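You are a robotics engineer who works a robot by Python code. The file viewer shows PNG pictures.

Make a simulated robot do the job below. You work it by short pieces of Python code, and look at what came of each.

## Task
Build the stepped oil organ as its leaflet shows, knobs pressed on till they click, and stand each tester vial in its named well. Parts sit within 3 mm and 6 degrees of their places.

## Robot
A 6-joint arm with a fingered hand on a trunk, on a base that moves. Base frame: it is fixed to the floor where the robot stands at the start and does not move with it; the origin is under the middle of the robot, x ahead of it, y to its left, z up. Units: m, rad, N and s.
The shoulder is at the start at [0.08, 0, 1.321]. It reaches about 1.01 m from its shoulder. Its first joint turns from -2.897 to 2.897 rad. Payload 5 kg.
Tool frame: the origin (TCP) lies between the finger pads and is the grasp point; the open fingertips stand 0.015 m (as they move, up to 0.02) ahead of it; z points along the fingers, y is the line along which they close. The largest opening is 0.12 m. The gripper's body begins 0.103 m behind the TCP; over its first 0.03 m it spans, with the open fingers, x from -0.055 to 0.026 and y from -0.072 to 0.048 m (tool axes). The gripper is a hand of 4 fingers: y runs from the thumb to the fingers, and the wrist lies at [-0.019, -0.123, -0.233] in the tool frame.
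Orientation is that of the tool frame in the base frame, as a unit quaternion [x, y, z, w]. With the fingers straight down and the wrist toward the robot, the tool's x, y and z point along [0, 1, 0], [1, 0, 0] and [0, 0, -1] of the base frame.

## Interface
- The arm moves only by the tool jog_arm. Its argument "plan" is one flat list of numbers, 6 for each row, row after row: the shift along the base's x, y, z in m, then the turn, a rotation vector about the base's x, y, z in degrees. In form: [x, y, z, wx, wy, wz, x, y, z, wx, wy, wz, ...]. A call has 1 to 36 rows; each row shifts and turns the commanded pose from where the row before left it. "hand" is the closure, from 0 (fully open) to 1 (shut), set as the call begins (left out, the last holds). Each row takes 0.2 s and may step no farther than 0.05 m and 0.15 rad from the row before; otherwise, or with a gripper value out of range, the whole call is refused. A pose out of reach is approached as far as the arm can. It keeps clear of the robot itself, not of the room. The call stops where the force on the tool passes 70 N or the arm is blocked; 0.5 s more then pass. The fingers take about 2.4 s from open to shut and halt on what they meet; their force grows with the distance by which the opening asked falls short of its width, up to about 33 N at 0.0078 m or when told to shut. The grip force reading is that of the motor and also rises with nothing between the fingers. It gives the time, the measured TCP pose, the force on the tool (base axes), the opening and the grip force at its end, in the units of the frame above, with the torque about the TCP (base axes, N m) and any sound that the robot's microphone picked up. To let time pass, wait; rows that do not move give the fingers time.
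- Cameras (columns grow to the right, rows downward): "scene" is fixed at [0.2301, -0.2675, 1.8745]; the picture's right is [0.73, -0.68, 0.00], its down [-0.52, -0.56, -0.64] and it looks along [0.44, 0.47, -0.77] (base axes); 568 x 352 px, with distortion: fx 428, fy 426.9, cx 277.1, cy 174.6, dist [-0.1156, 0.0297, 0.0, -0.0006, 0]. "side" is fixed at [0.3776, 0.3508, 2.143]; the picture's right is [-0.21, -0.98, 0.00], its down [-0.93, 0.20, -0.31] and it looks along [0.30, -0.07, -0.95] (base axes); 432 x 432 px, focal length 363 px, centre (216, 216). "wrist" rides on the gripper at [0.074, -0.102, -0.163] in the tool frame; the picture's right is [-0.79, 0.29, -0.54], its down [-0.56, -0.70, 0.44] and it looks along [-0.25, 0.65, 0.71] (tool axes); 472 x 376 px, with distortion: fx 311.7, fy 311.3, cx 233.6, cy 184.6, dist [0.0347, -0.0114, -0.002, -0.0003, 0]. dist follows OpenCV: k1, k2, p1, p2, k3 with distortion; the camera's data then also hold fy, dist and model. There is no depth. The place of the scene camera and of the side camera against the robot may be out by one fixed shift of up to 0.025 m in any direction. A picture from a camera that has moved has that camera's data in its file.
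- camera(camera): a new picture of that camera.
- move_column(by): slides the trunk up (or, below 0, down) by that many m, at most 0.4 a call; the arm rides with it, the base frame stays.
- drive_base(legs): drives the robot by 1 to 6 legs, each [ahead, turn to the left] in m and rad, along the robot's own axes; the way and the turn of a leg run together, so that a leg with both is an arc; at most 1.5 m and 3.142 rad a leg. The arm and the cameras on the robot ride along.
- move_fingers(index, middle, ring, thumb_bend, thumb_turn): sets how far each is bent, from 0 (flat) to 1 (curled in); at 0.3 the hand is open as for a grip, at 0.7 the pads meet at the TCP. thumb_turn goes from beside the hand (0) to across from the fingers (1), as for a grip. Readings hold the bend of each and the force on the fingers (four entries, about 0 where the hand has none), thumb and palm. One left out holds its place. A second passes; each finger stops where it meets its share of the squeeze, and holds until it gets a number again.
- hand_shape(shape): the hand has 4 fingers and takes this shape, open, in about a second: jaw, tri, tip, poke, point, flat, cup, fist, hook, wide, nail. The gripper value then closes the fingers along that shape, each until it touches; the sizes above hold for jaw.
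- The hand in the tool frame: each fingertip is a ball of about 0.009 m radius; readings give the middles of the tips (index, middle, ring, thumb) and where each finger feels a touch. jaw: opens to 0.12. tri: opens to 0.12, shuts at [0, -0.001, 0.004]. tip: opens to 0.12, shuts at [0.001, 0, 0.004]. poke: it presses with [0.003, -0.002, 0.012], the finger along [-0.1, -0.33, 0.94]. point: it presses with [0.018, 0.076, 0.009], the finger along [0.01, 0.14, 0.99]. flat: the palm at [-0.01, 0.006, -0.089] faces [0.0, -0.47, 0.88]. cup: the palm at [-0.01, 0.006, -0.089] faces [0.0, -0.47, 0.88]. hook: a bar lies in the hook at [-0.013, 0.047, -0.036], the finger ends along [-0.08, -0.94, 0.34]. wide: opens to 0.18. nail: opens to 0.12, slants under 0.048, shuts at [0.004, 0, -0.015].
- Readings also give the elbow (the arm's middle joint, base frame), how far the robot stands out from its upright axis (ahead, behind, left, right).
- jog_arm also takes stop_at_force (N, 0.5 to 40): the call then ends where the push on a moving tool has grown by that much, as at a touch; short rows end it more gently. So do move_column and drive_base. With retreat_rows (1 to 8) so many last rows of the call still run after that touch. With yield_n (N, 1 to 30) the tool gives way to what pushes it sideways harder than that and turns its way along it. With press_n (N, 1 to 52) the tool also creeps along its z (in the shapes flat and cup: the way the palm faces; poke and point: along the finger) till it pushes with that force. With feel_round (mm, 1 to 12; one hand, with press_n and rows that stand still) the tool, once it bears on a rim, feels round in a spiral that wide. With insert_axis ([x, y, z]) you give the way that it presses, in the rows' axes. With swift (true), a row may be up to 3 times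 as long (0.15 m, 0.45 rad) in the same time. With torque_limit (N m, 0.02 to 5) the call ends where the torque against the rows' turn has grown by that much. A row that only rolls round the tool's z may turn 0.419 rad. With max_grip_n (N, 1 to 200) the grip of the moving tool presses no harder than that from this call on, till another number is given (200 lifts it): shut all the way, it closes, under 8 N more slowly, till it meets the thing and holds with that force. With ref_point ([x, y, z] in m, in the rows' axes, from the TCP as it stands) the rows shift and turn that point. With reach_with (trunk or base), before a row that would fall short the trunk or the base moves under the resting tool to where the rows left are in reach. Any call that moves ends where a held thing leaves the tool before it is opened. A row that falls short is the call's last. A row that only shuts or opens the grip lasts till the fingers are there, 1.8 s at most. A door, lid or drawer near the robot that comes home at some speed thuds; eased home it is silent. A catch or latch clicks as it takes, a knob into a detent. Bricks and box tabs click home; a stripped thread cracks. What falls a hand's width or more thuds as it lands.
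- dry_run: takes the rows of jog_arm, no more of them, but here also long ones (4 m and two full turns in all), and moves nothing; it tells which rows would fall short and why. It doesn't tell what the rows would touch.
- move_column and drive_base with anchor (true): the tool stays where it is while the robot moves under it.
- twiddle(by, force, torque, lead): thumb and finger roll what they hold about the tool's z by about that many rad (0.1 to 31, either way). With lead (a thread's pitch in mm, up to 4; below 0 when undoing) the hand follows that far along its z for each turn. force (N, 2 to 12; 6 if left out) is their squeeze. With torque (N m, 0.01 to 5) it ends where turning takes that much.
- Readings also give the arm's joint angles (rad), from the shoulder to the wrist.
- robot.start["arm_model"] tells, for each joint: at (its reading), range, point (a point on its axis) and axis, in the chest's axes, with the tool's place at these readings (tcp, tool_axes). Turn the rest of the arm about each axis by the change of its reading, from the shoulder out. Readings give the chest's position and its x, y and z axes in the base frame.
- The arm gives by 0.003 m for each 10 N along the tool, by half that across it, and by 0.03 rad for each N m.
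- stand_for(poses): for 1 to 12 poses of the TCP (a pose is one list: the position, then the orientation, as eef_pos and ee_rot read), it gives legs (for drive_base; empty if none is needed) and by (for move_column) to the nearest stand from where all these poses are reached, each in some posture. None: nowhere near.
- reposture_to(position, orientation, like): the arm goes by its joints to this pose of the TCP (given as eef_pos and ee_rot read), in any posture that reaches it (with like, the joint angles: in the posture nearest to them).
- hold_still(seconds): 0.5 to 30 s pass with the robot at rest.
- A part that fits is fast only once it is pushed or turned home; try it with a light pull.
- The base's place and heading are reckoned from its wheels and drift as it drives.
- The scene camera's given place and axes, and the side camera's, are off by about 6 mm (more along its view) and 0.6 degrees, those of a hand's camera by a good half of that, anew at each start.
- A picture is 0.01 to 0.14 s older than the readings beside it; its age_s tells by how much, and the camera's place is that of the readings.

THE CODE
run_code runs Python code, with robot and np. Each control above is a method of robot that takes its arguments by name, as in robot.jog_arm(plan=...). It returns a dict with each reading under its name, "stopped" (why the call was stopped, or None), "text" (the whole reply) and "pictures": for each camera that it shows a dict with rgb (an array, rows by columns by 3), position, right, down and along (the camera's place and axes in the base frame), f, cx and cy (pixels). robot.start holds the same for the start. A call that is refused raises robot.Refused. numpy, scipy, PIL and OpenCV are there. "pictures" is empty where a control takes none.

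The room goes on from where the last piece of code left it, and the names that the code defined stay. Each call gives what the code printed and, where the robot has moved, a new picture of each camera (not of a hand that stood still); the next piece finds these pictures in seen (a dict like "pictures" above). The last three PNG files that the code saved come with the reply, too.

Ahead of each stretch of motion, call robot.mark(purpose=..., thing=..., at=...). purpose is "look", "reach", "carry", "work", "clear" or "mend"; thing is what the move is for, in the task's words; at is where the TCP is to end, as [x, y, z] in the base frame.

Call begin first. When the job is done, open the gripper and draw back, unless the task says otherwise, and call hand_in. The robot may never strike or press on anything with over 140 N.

Request:
begin()

```text
The code runs in /workdir/runs/start0.
time_s: 0.0
eef_pos: [0.6702, -0.2505, 1.1]
ee_rot: [0.707, 0.707, 0.0, 0.0]
ft_force: [-0.2, -0.7, 0.5]
wrist_torque: [-0.01, 0.01, 0.0]
gripper_width: 0.1198
gripper_force: 0.0
shape: jaw
bend: [0.3, 0.3, 0.3, 0.3, 0.97]
finger forces: [0.1, 0.1, 0.0, 0.0, 0.0, 0.0]
fingertips: [[0.0089, 0.0681, 0.0041], [-0.0137, 0.0688, 0.0054], [-0.0357, 0.0682, 0.0], [0.0001, -0.0697, 0.0015]]
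joint angles: [0.524, 0.812, 0.0, 1.758, 0.333, -1.97, -0.298]
elbow: [0.3582, -0.1611, 1.0692]
trunk travel left (down, up): [-0.6, 0.24]
robot x, y, heading: [-0.0014, -0.0028, -0.005]
stands out: [0.761, 0.296, 0.338, 0.338]
chest position: [-0.0006, -0.0004, 1.3216]
chest axes: [[1.0, 0.0, -0.0001], [0.0, 1.0, 0.0001], [0.0001, -0.0001, 1.0]]
at 0 s; pictures: scene, wrist, side
```

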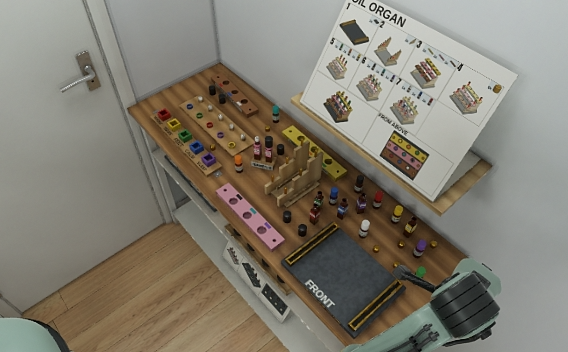

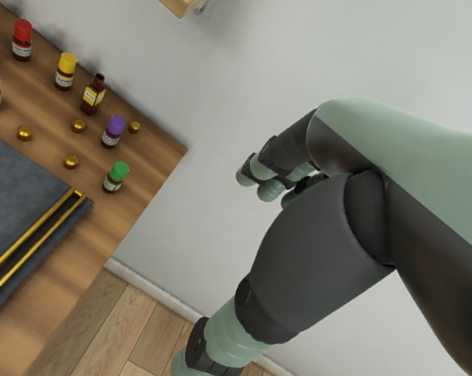

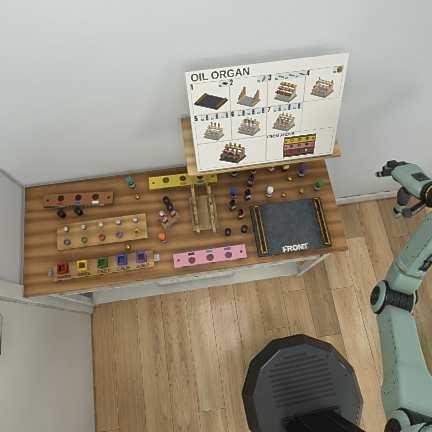

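```python
import numpy as np, cv2, json
from PIL import Image
print(robot.start.keys())
for k,v in robot.start.items():
    if k!='pictures' and k!='text': print(k, v)
for k,p in robot.start['pictures'].items():
    print(k, {a:b for a,b in p.items() if a!='rgb'}, p['rgb'].shape)
def up(img, box=None, s=4, name='a.png'):
    if box is not None:
        x0,y0,x1,y1=box; img=img[y0:y1,x0:x1]
    o=cv2.resize(img,None,fx=s,fy=s,interpolation=cv2.INTER_CUBIC)
    Image.fromarray(o).save(name)
    return o
P=robot.start['pictures']
up(P['scene']['rgb'],(290,0,530,215),5,'a.png')
up(P['scene']['rgb'],(120,50,450,350),4,'b.png')
up(P['side']['rgb'],(15,140,355,300),4,'c.png')
print([m for m in dir(robot) if not m.startswith('_')])
```

```text
dict_keys(['stopped', 'text', 'time_s', 'eef_pos', 'ee_rot', 'ft_force', 'wrist_torque', 'gripper_width', 'gripper_force', 'shape', 'bend', 'finger forces', 'fingertips', 'joint angles', 'elbow', 'trunk travel left (down, up)', 'robot x, y, heading', 'stands out', 'chest position', 'chest axes', 'pictures', 'arm_model'])
stopped None
time_s 0.0
eef_pos [0.6702, -0.2505, 1.1]
ee_rot [0.707, 0.707, 0.0, 0.0]
ft_force [-0.2, -0.7, 0.5]
wrist_torque [-0.01, 0.01, 0.0]
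gripper_width 0.1198
gripper_force 0.0
shape jaw
bend [0.3, 0.3, 0.3, 0.3, 0.97]
finger forces [0.1, 0.1, 0.0, 0.0, 0.0, 0.0]
fingertips [[0.0089, 0.0681, 0.0041], [-0.0137, 0.0688, 0.0054], [-0.0357, 0.0682, 0.0], [0.0001, -0.0697, 0.0015]]
joint angles [0.524, 0.812, 0.0, 1.758, 0.333, -1.97, -0.298]
elbow [0.3582, -0.1611, 1.0692]
trunk travel left (down, up) [-0.6, 0.24]
robot x, y, heading [-0.0014, -0.0028, -0.005]
stands out [0.761, 0.296, 0.338, 0.338]
chest position [-0.0006, -0.0004, 1.3216]
chest axes [[1.0, 0.0, -0.0001], [0.0, 1.0, 0.0001], [0.0001, -0.0001, 1.0]]
arm_model {'at': [0.52395, 0.81193, 0.0, 1.75667, 0.33266, -1.96995, -0.29897], 'range': [[-2.86234, 2.86234], [-1.15192, 2.16421], [0.0, 0.0], [0.03491, 2.56563], [-2.86234, 2.86234], [-2.00713, 2.00713], [-3.00197, 3.00197]], 'point': [[0.0799, 0.0001, 0.1051], [0.0799, 0.0001, 0.0001], [0.1566, -0.0442, -0.084], [0.3587, -0.161, -0.2519], [0.4379, -0.2068, -0.1815], [0.5464, -0.2694, 0.0127], [0.5885, -0.2695, -0.0432]], 'axis': [[0.0001, -0.0001, -1.0], [-0.5003, -0.8658, 0.0], [0.0, 0.0, 0.0], [-0.5003, -0.8658, 0.0], [0.4693, -0.2711, 0.8404], [-0.2352, -0.9557, -0.177], [0.6019, -0.0003, -0.7986]], 'slides': [False, False, False, False, False, False, False], 'tcp': [0.6693, -0.2501, -0.2202], 'tool_axes': [[0.0, 1.0, -0.0003], [1.0, 0.0, 0.0001], [0.0001, -0.0003, -1.0]]}
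scene {'position': array([ 0.2301, -0.2675,  1.8745]), 'right': array([ 0.7305, -0.6829,  0.    ]), 'down': array([-0.5231, -0.5597, -0.6427]), 'along': array([ 0.4389,  0.4695, -0.7661]), 'f': 428.0, 'cx': 277.1, 'cy': 174.6, 'fy': 426.9, 'dist': array([-0.1156,  0.0297,  0.    , -0.0006,  0.    ]), 'model': 'radial', 'age_s': 0.02} (352, 568, 3)
wrist {'position': array([ 0.5672, -0.1758,  1.2637]), 'right': array([ 0.2865, -0.7886,  0.5441]), 'down': array([-0.7003, -0.56  , -0.4428]), 'along': array([ 0.6539, -0.2541, -0.7126]), 'f': 311.7, 'cx': 233.6, 'cy': 184.6, 'fy': 311.3, 'dist': array([ 0.0347, -0.0114, -0.002 , -0.0003,  0.    ]), 'model': 'radial', 'age_s': 0.022} (376, 472, 3)
side {'position': array([0.3776, 0.3508, 2.143 ]), 'right': array([-0.2098, -0.9777,  0.    ]), 'down': array([-0.9297,  0.1995, -0.3095]), 'along': array([ 0.3027, -0.065 , -0.9509]), 'f': 362.8, 'cx': 216.0, 'cy': 216.0, 'age_s': 0.023} (432, 432, 3)
['Refused', 'start']
at 0 s; pictures: a.png, b.png, c.png
```

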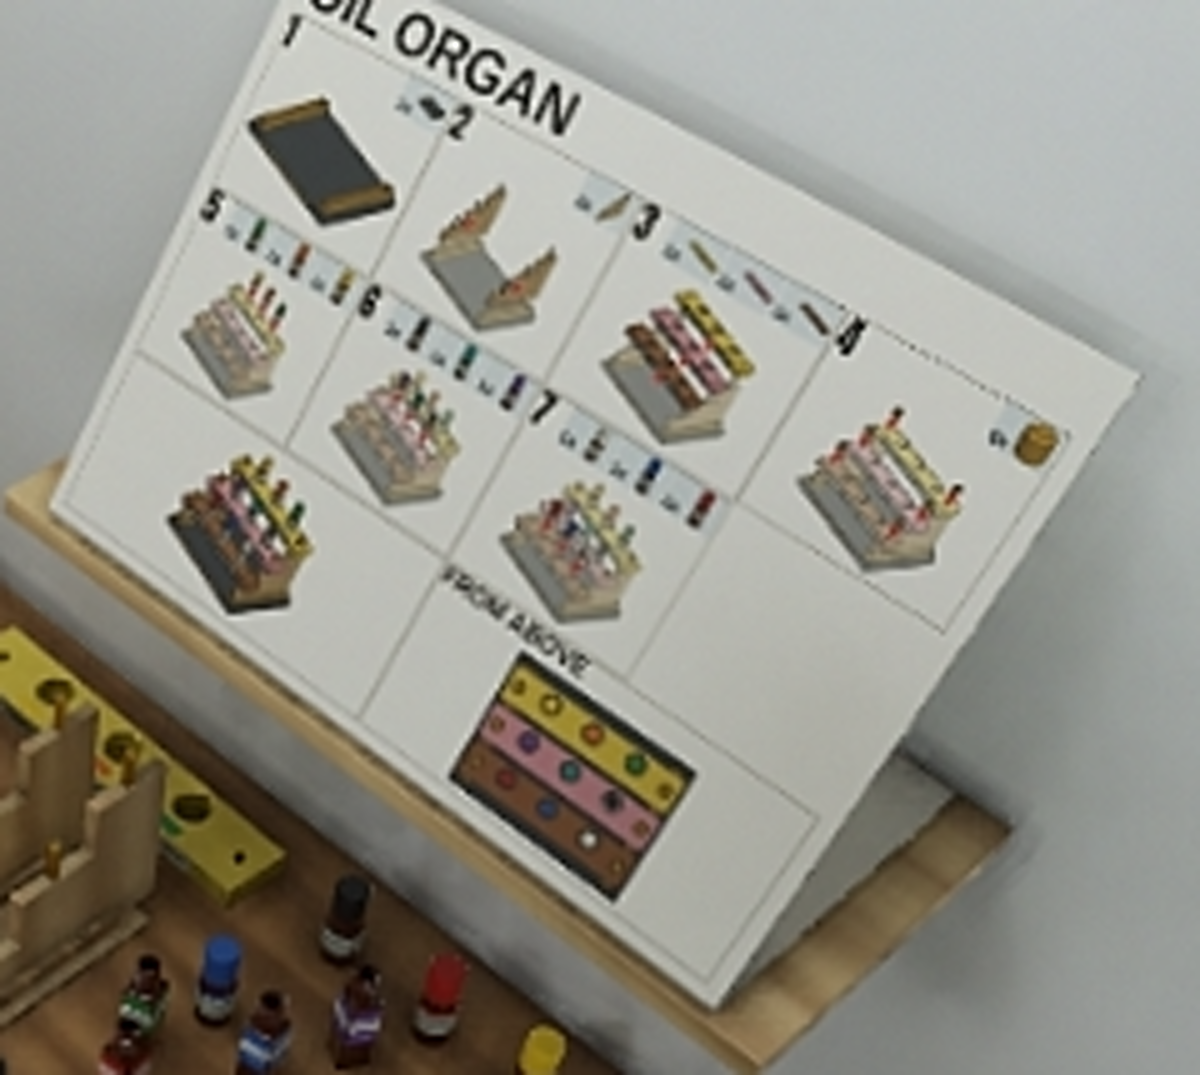

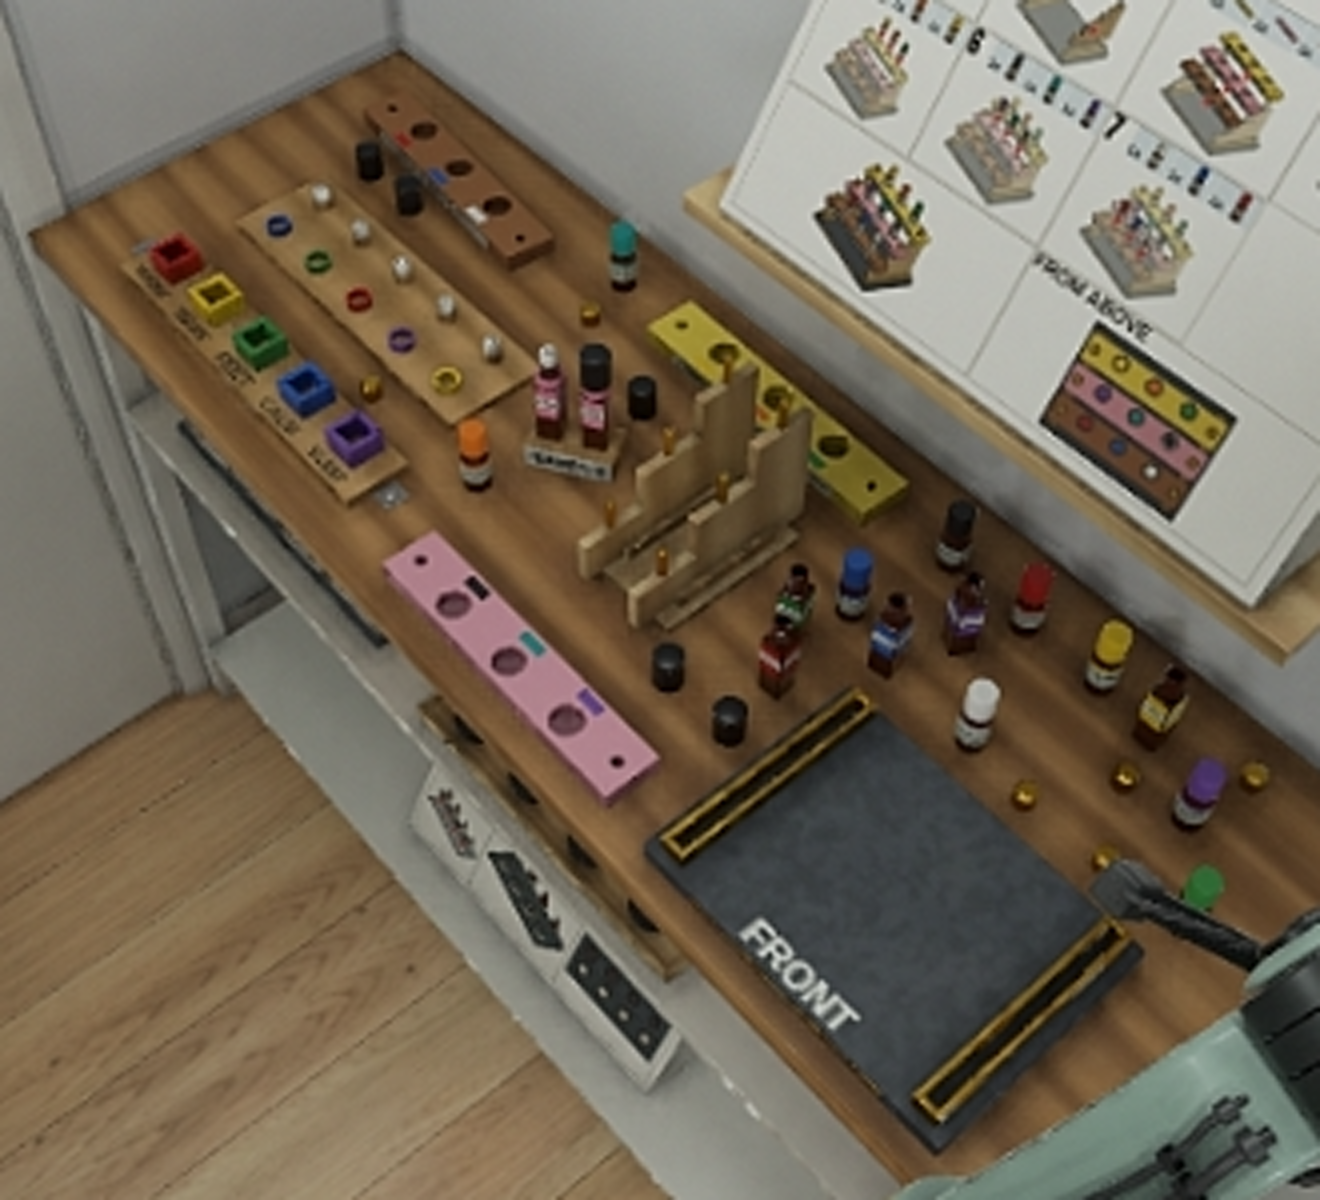

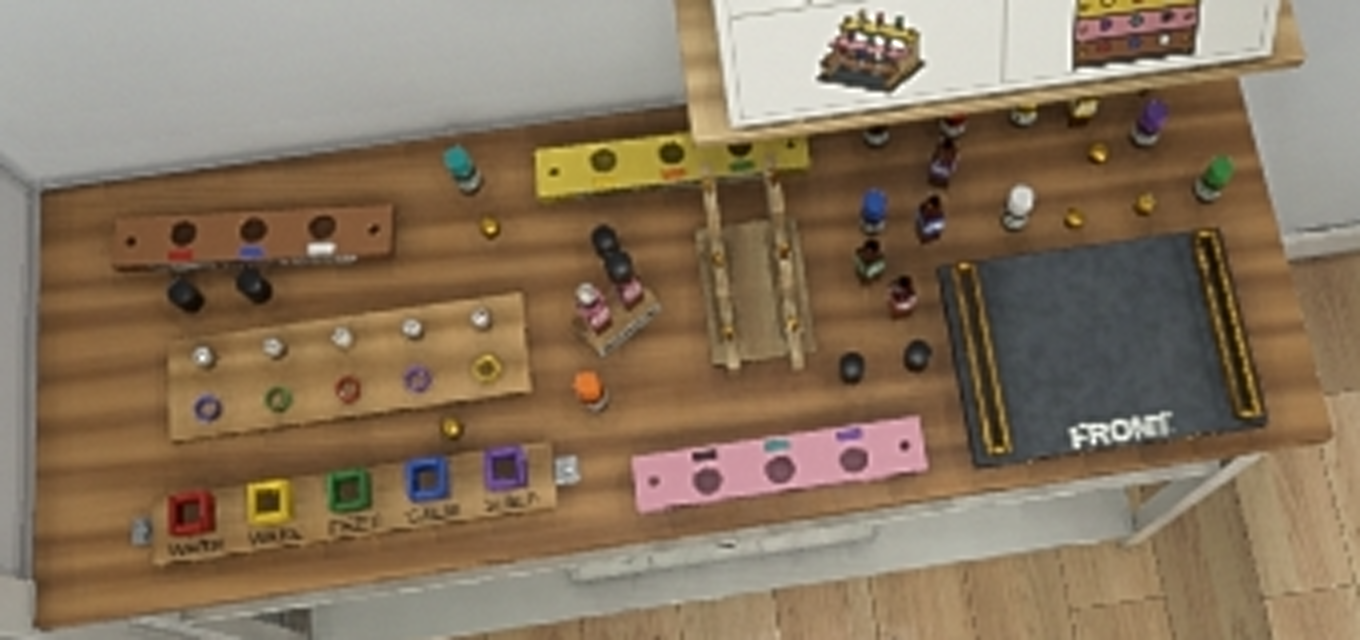

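```python
def grab(cam,n=8):
    ims=[];p=None
    for i in range(n):
        r=robot.camera(camera=cam)
        p=r['pictures'][cam]; ims.append(p['rgb'].astype(np.float32))
    q=dict(p); q['rgb']=np.clip(np.mean(ims,0)+0.5,0,255).astype(np.uint8); q['std']=np.std(ims,0).mean()
    return q
import time
t=time.time()
S0=grab('scene',12); D0=grab('side',12); W0=grab('wrist',6)
print(time.time()-t,S0['std'],D0['std'],W0['std'])
r=robot.camera(camera='side'); print(r['text'])
def up(img, box=None, s=4, name='a.png', interp=cv2.INTER_LANCZOS4):
    if box is not None:
        x0,y0,x1,y1=box; img=img[y0:y1,x0:x1]
    o=cv2.resize(img,None,fx=s,fy=s,interpolation=interp)
    if name: Image.fromarray(o).save(name)
    return o
up(D0['rgb'],(175,45,355,180),7,'a.png')
up(S0['rgb'],(195,120,345,260),8,'b.png')
up(W0['rgb'],(0,0,236,330),4,'c.png')
```

```text
12.01055097579956 0.71535313 0.7430979 1.6632948
taken
at 0 s; pictures: a.png, b.png, c.png
```

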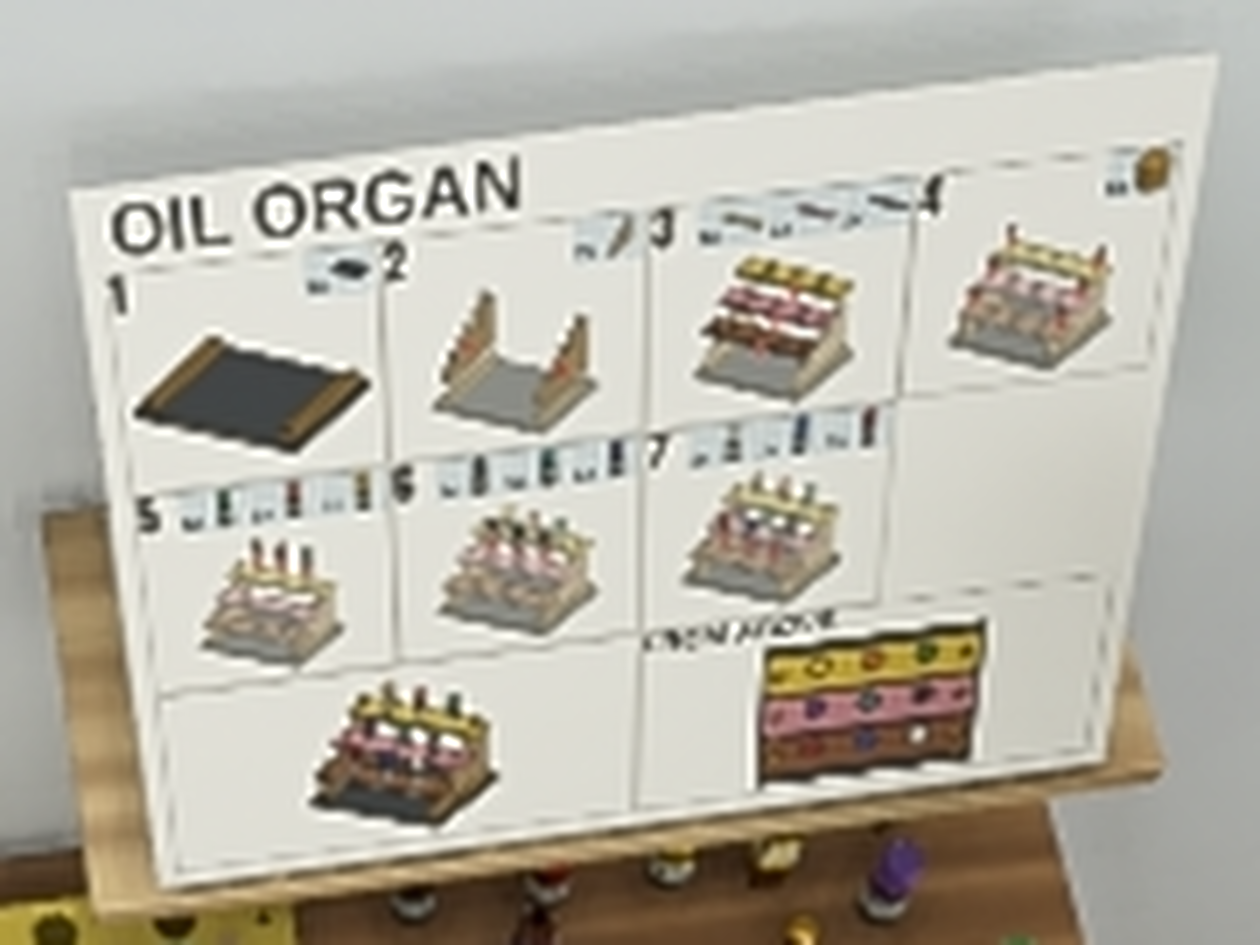

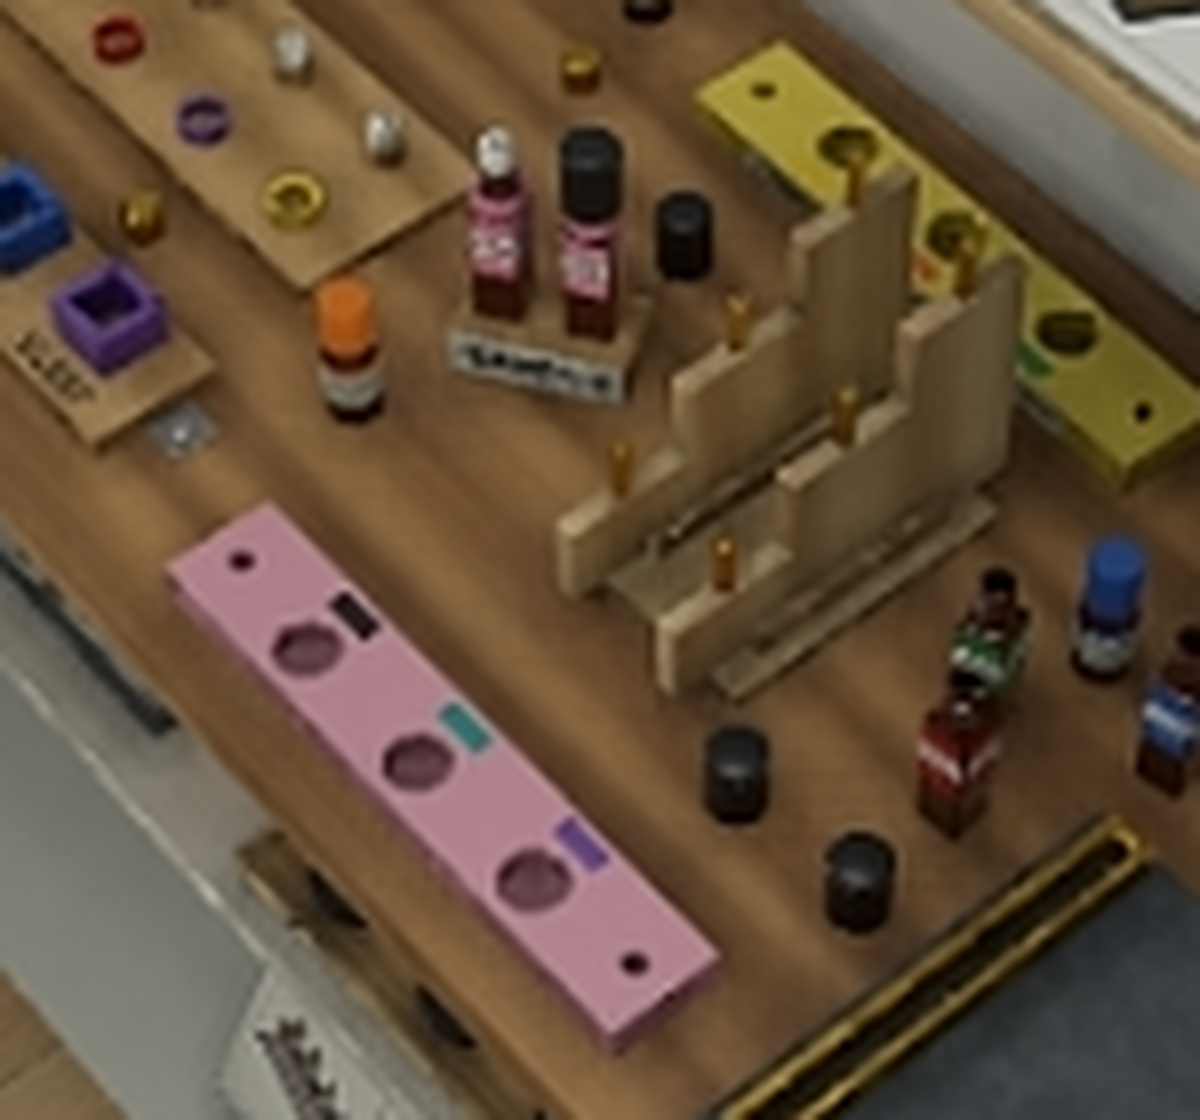

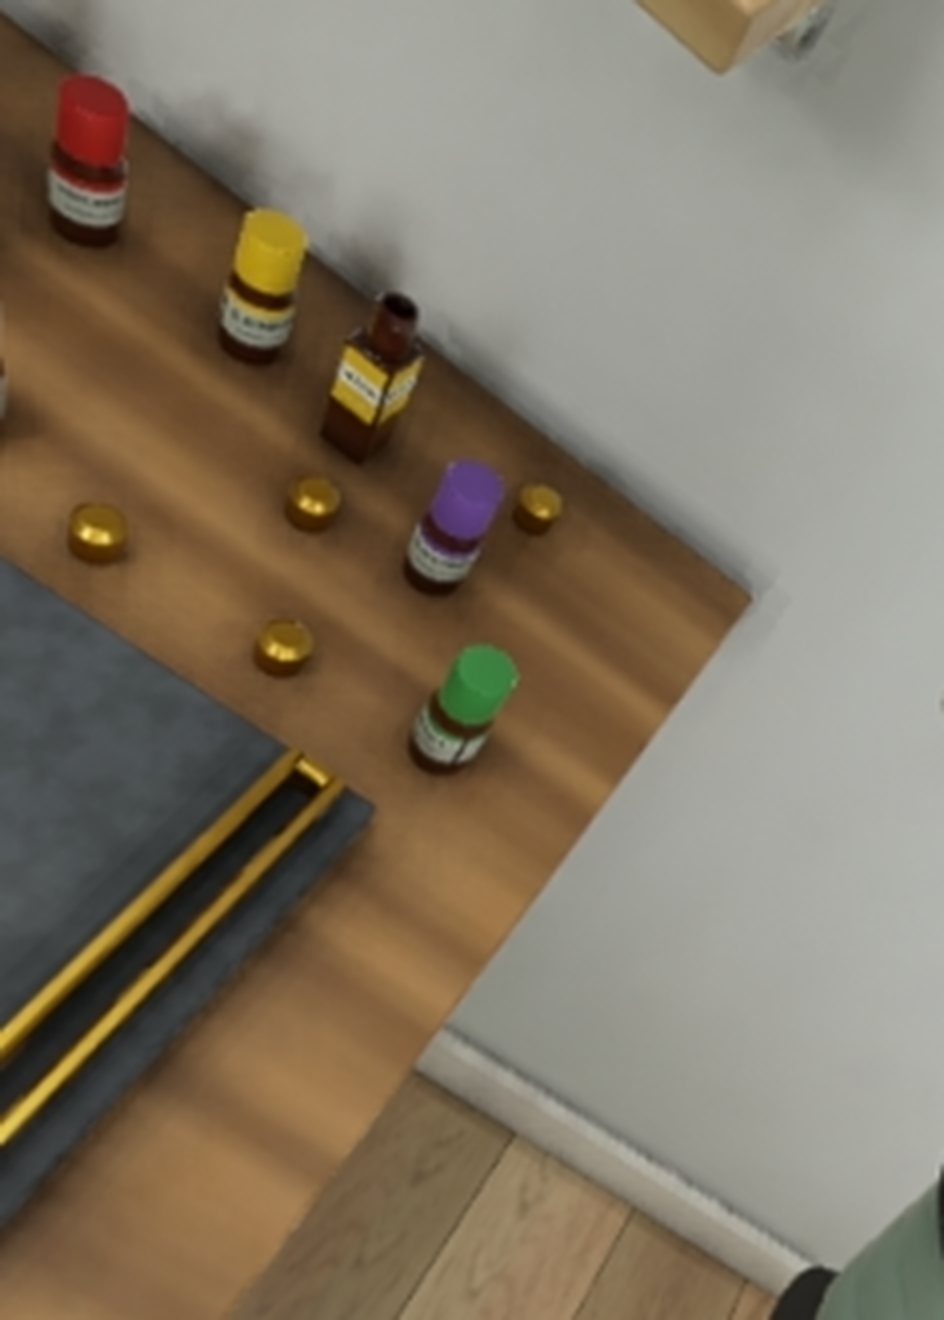

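```python
from scipy.spatial.transform import Rotation as Rot
from scipy.optimize import least_squares
def Kd(p):
    K=np.array([[p['f'],0,p['cx']],[0,p.get('fy',p['f']),p['cy']],[0,0,1.]])
    d=np.array(p.get('dist',np.zeros(5)),float)
    return K,d
def Rc(p):
    R=np.array([p['right'],p['down'],p['along']],float)
    u,s,vt=np.linalg.svd(R); return u@vt
def proj(p,X):
    X=np.atleast_2d(np.array(X,float)); K,d=Kd(p)
    Y=(X-p['position'])@Rc(p).T
    x=Y[:,0]/Y[:,2]; y=Y[:,1]/Y[:,2]; r2=x*x+y*y
    g=1+d[0]*r2+d[1]*r2**2+d[4]*r2**3
    xd=x*g+2*d[2]*x*y+d[3]*(r2+2*x*x); yd=y*g+d[2]*(r2+2*y*y)+2*d[3]*x*y
    return np.stack([K[0,0]*xd+K[0,2],K[1,1]*yd+K[1,2]],1)
def ray(p,uv):
    K,d=Kd(p); uv=np.array(uv,float).reshape(-1,1,2)
    n=cv2.undistortPointsIter(uv,K,d,None,None,(cv2.TERM_CRITERIA_COUNT|cv2.TERM_CRITERIA_EPS,50,1e-10)).reshape(-1,2)
    v=np.c_[n,np.ones(len(n))]@Rc(p)
    return v/np.linalg.norm(v,axis=1,keepdims=True)
def onz(p,uv,z):
    v=ray(p,uv); t=(z-p['position'][2])/v[:,2]
    return np.squeeze(p['position']+v*t[:,None])
def tri(obs):
    A=np.zeros((3,3));b=np.zeros(3)
    for p,uv in obs:
        v=ray(p,uv)[0]; M=np.eye(3)-np.outer(v,v); A+=M;b+=M@p['position']
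    X=np.linalg.solve(A,b)
    return X,[np.round(proj(p,X)[0]-uv,1) for p,uv in obs]
def zoom(p,box,s,name=None,grid=10,pts=None,lines=None,gain=1.0):
    img=p['rgb'] if isinstance(p,dict) else p
    x0,y0,x1,y1=[int(v) for v in box]
    x0=max(x0,0);y0=max(y0,0);x1=min(x1,img.shape[1]);y1=min(y1,img.shape[0])
    c=img[y0:y1,x0:x1]
    if gain!=1: c=(255*(c/255.)**(1/gain)).astype(np.uint8)
    o=cv2.resize(c,None,fx=s,fy=s,interpolation=cv2.INTER_CUBIC).copy()
    f=lambda u,v:(int(round((u-x0+0.5)*s-0.5)),int(round((v-y0+0.5)*s-0.5)))
    if grid:
        for u in range((x0//grid+1)*grid,x1,grid):
            a=f(u,0)[0]; cv2.line(o,(a,0),(a,8),(255,255,0),1); cv2.putText(o,str(u),(a-12,20),0,0.4,(255,255,0),1)
            for v in range((y0//grid+1)*grid,y1,grid): cv2.circle(o,f(u,v),1,(0,255,255),-1)
        for v in range((y0//grid+1)*grid,y1,grid):
            a=f(0,v)[1]; cv2.line(o,(0,a),(8,a),(255,255,0),1); cv2.putText(o,str(v),(10,a+4),0,0.4,(255,255,0),1)
    if pts is not None:
        for u,v in np.array(pts).reshape(-1,2): cv2.drawMarker(o,f(u,v),(255,0,0),cv2.MARKER_CROSS,9,1)
    if lines is not None:
        for L in lines:
            L=np.array(L).reshape(-1,2)
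            for a,b in zip(L[:-1],L[1:]): cv2.line(o,f(*a),f(*b),(0,255,0),1,cv2.LINE_AA)
    if name: Image.fromarray(o).save(name)
    return o
zoom(S0,(270,165,440,345),7,'a.png',gain=1.3)
zoom(D0,(225,155,355,265),9,'b.png',gain=1.2)
zoom(S0,(120,55,290,215),7,'c.png',gain=1.3)
```

```text
at 0 s; pictures: a.png, b.png, c.png
```

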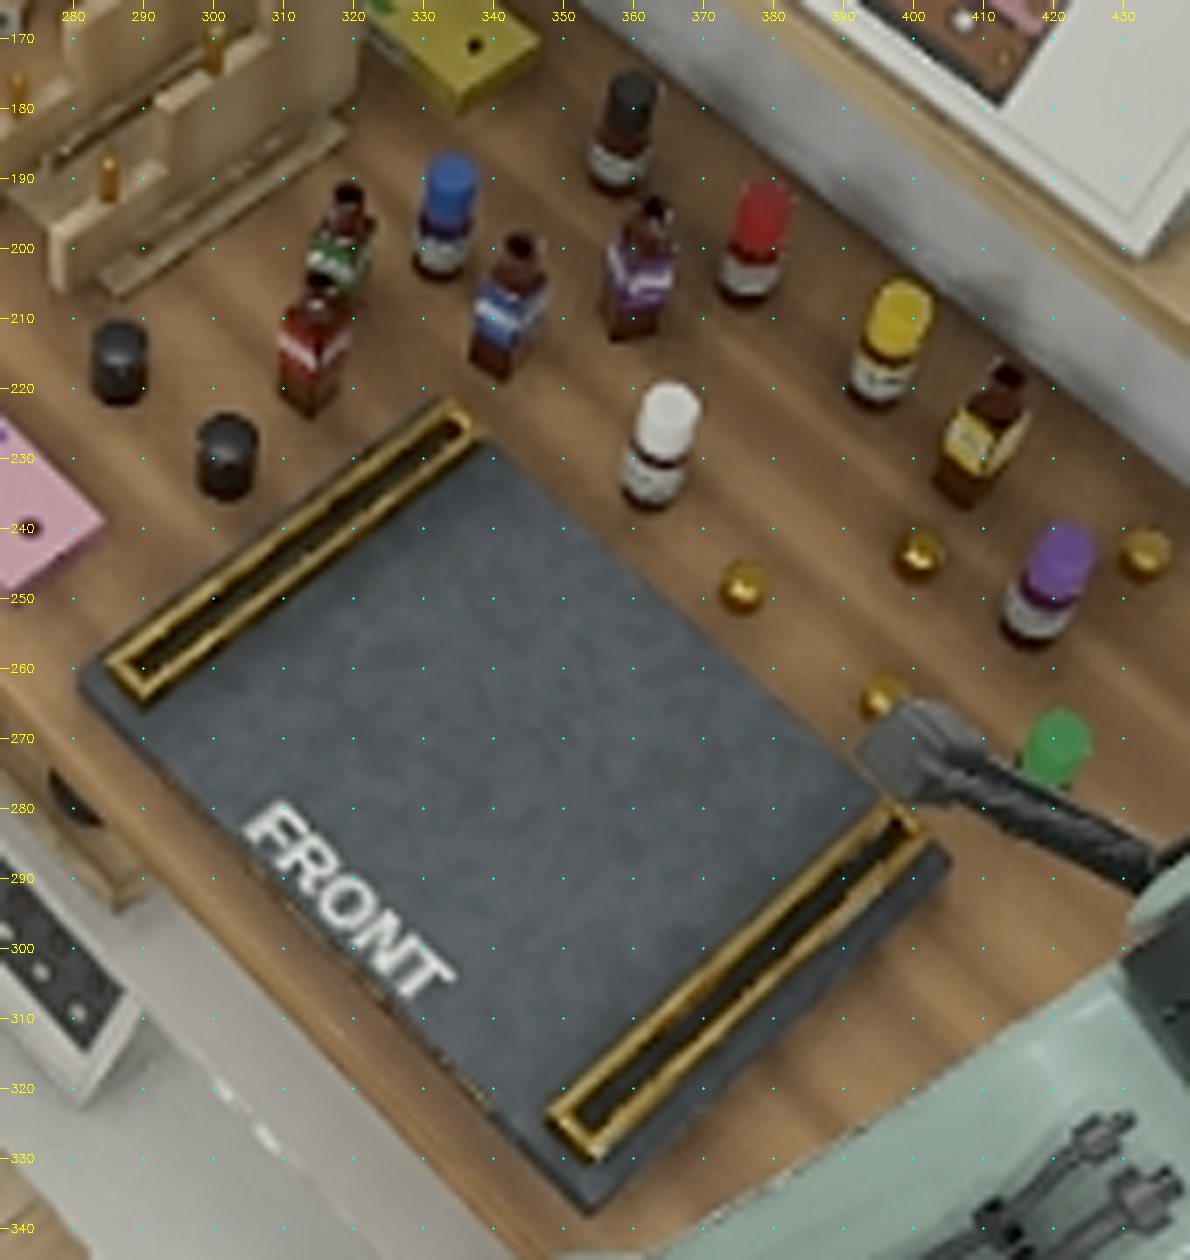

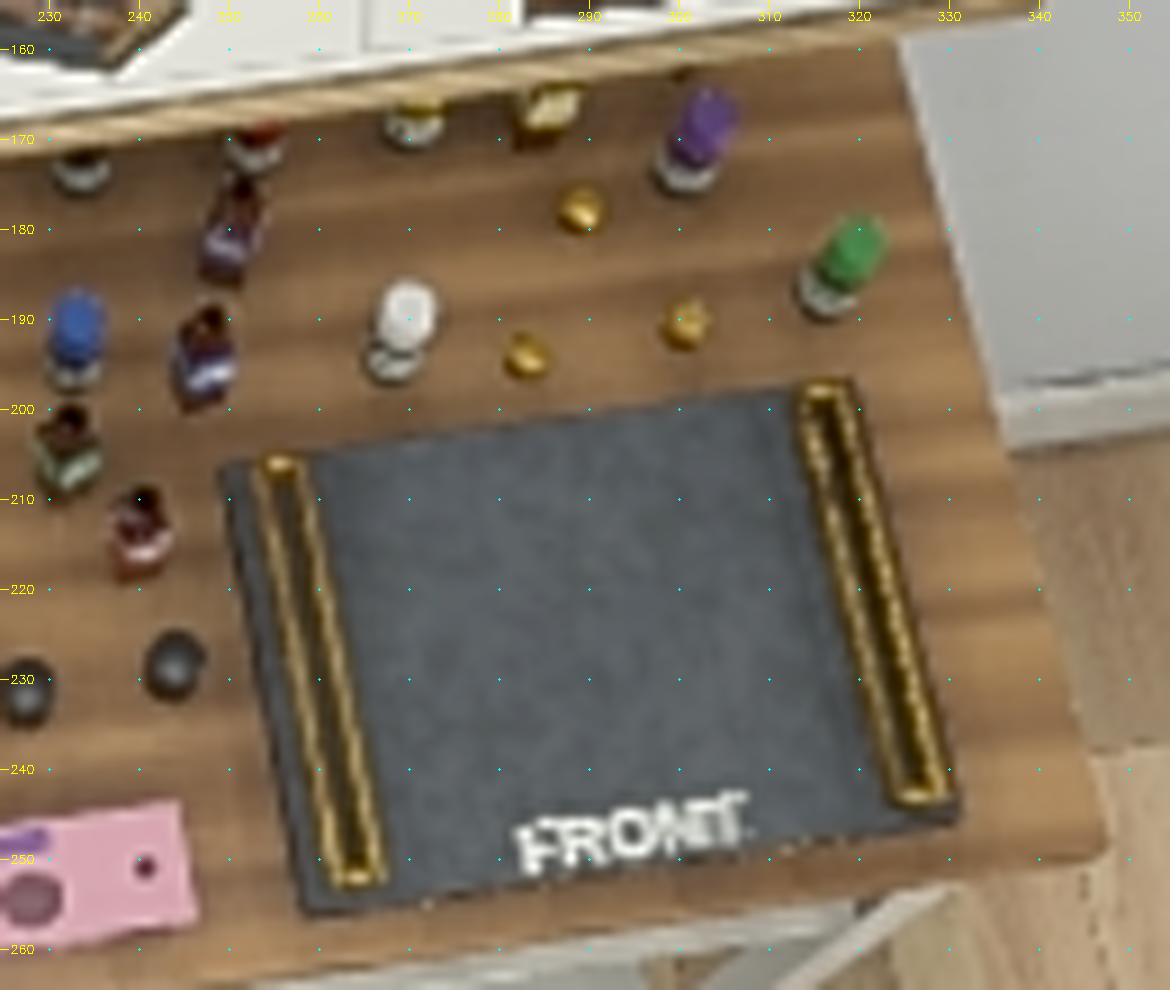

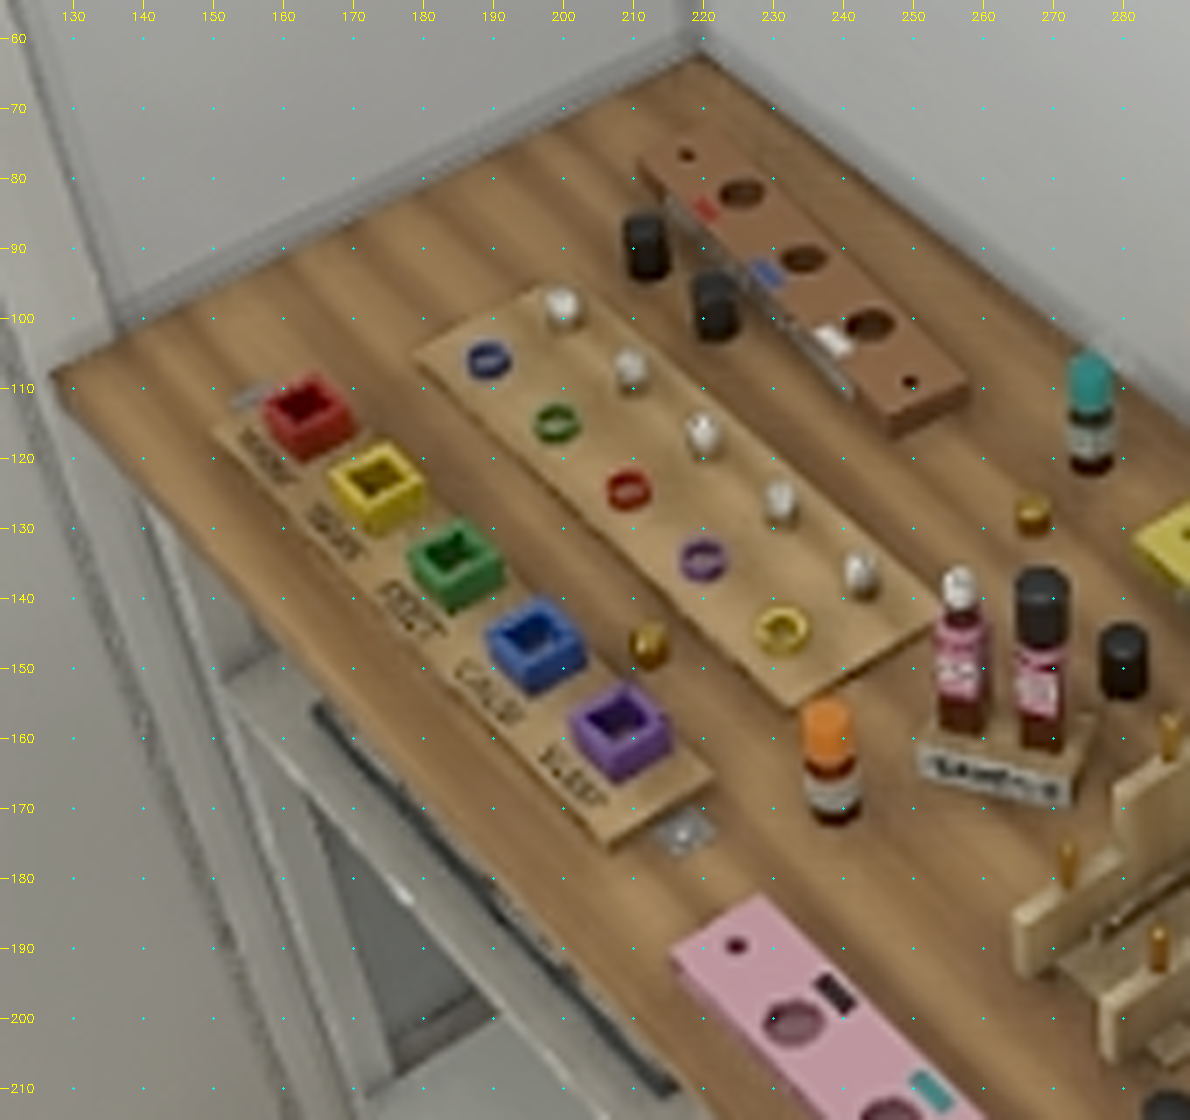

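```python
zoom(D0,(20,170,150,300),9,'a.png',gain=1.2)
zoom(D0,(135,160,265,275),9,'b.png',gain=1.2)
zoom(S0,(205,115,355,260),8,'c.png',gain=1.3)
```

```text
at 0 s; pictures: a.png, b.png, c.png
```

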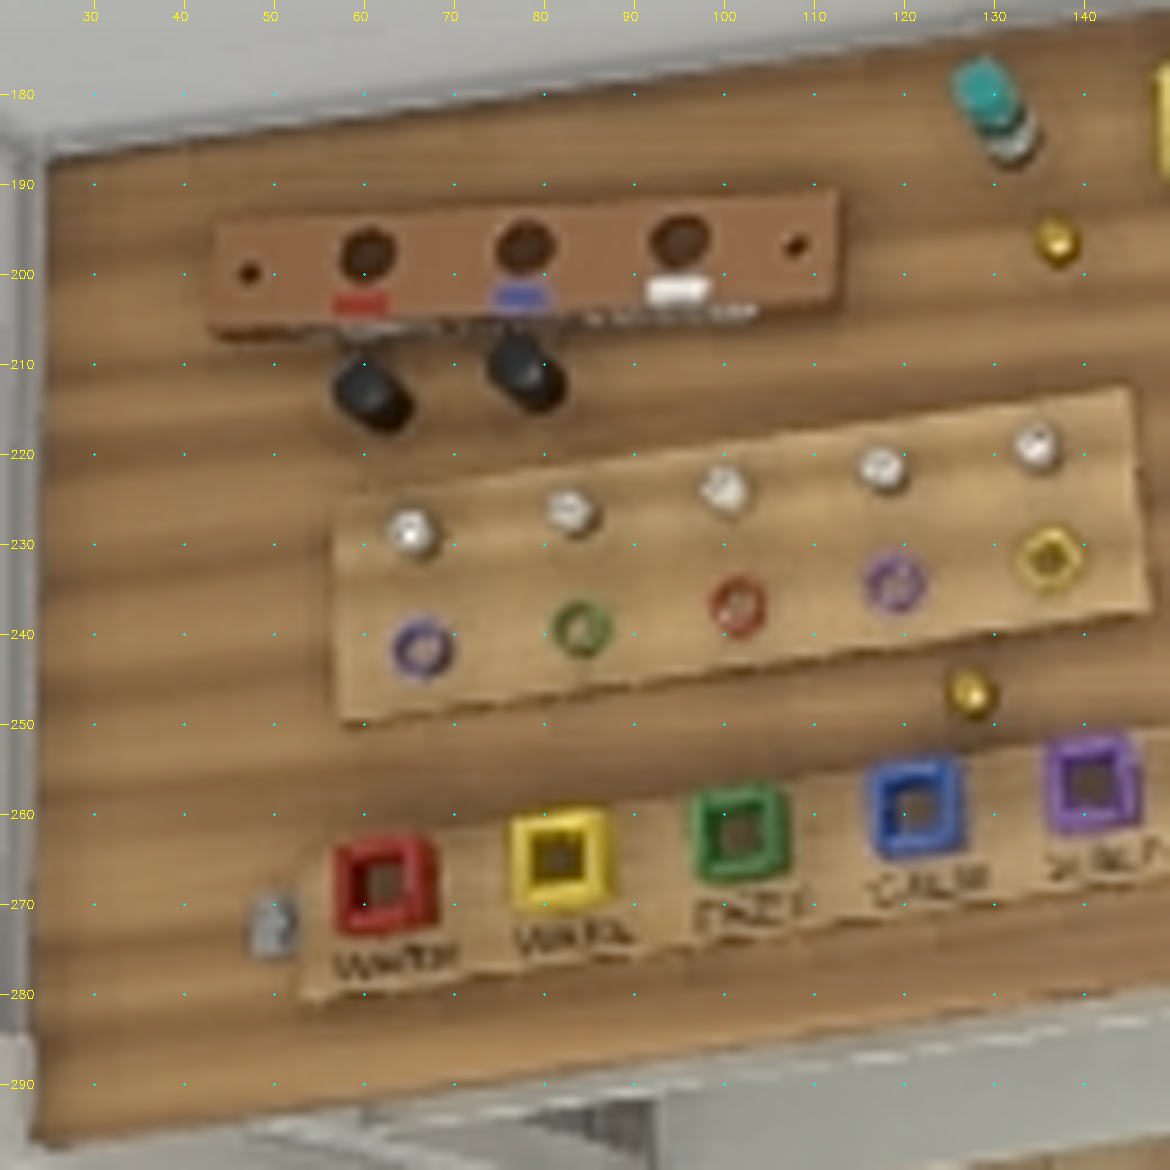

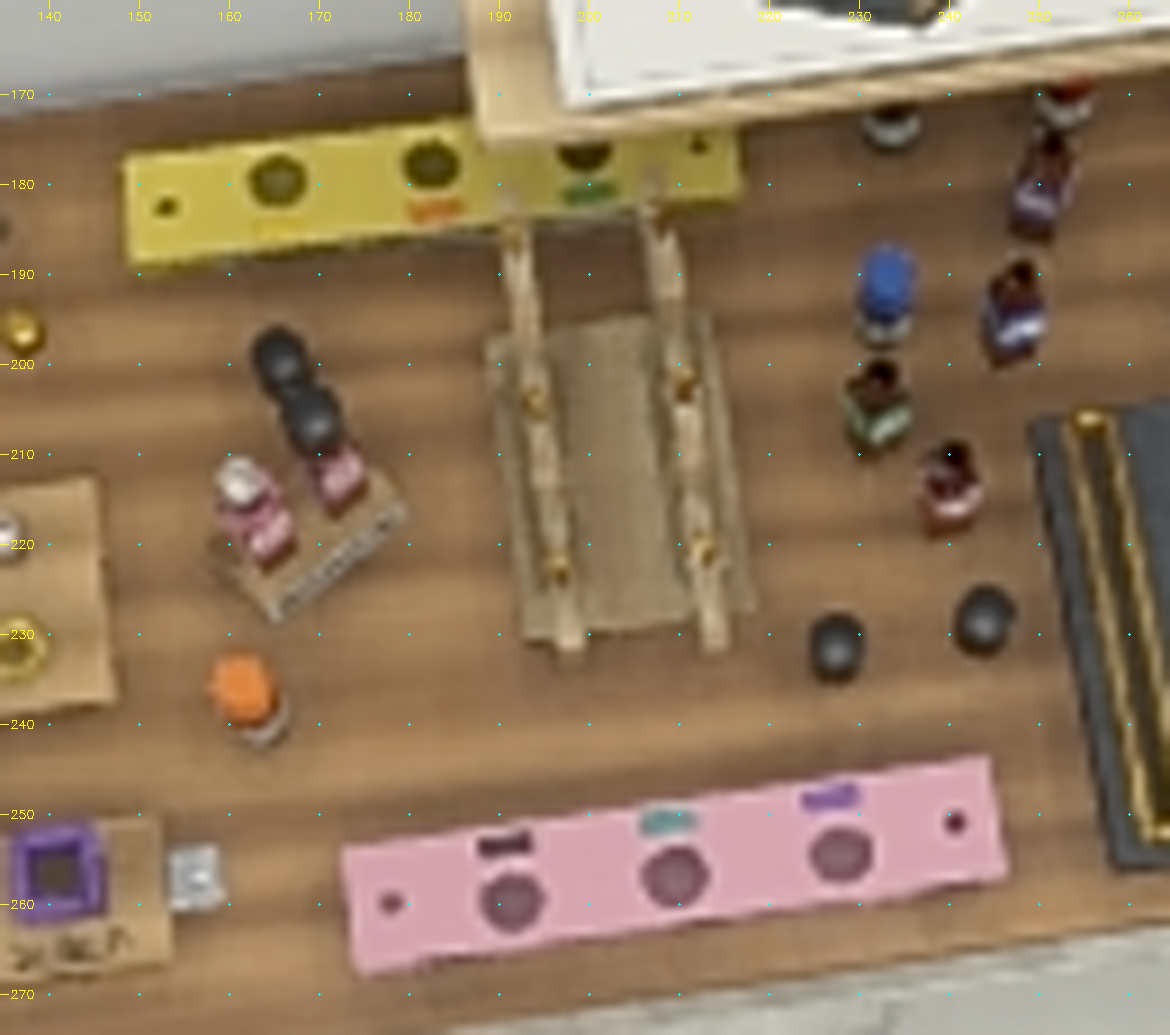

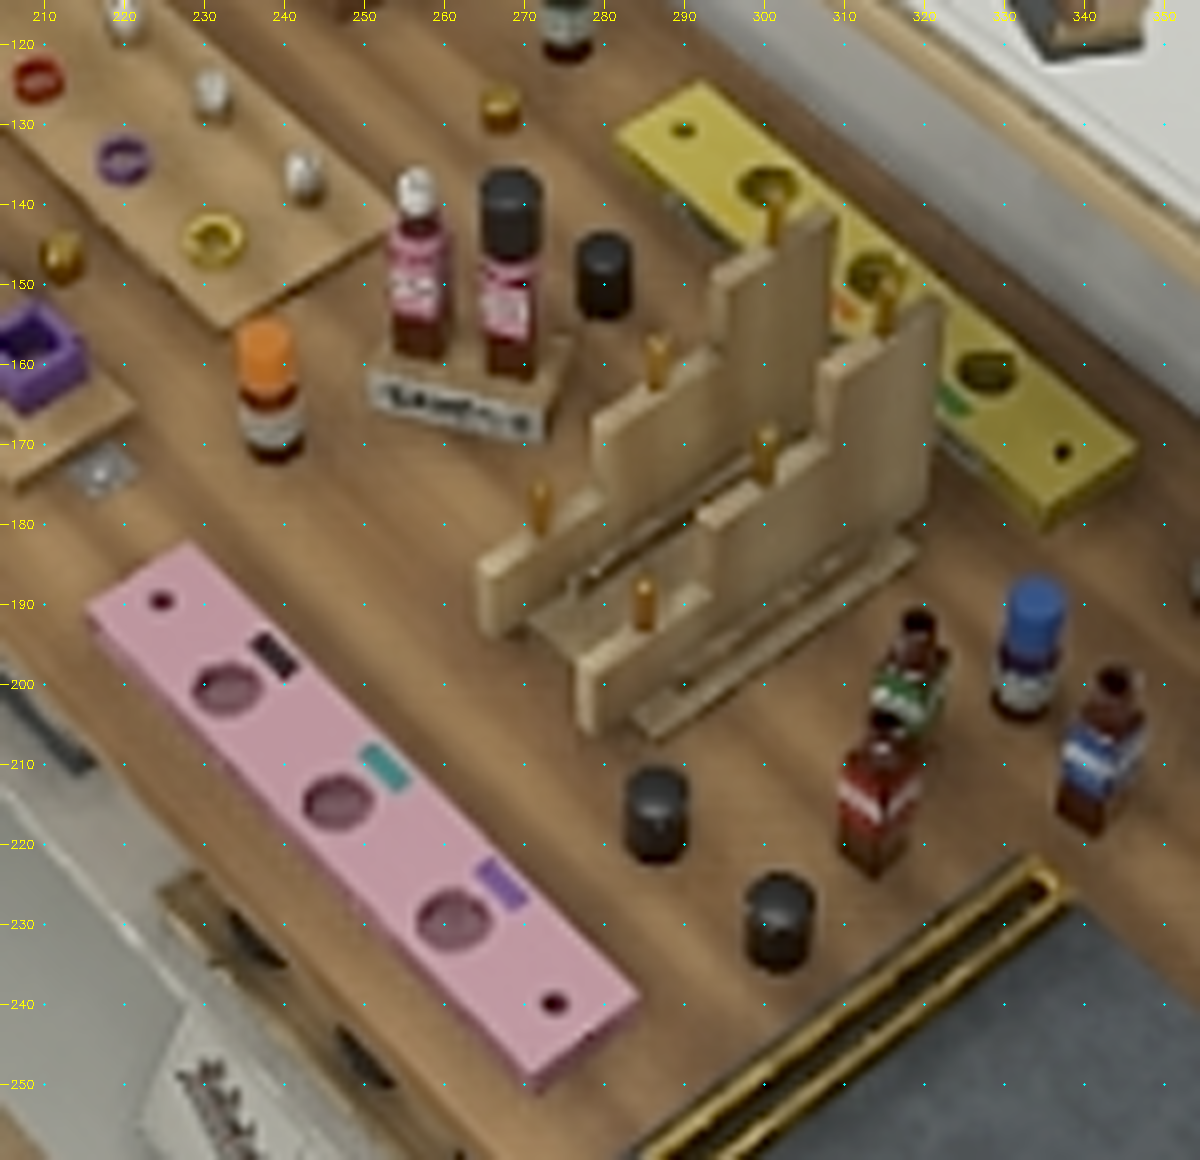

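```python
zoom(W0,(0,0,220,300),4,'a.png',gain=1.2)
zoom(S0,(280,60,520,230),5,'b.png',gain=1.0)
zoom(D0,(170,100,355,190),6,'c.png',gain=1.0)
```

```text
at 0 s; pictures: a.png, b.png, c.png
```

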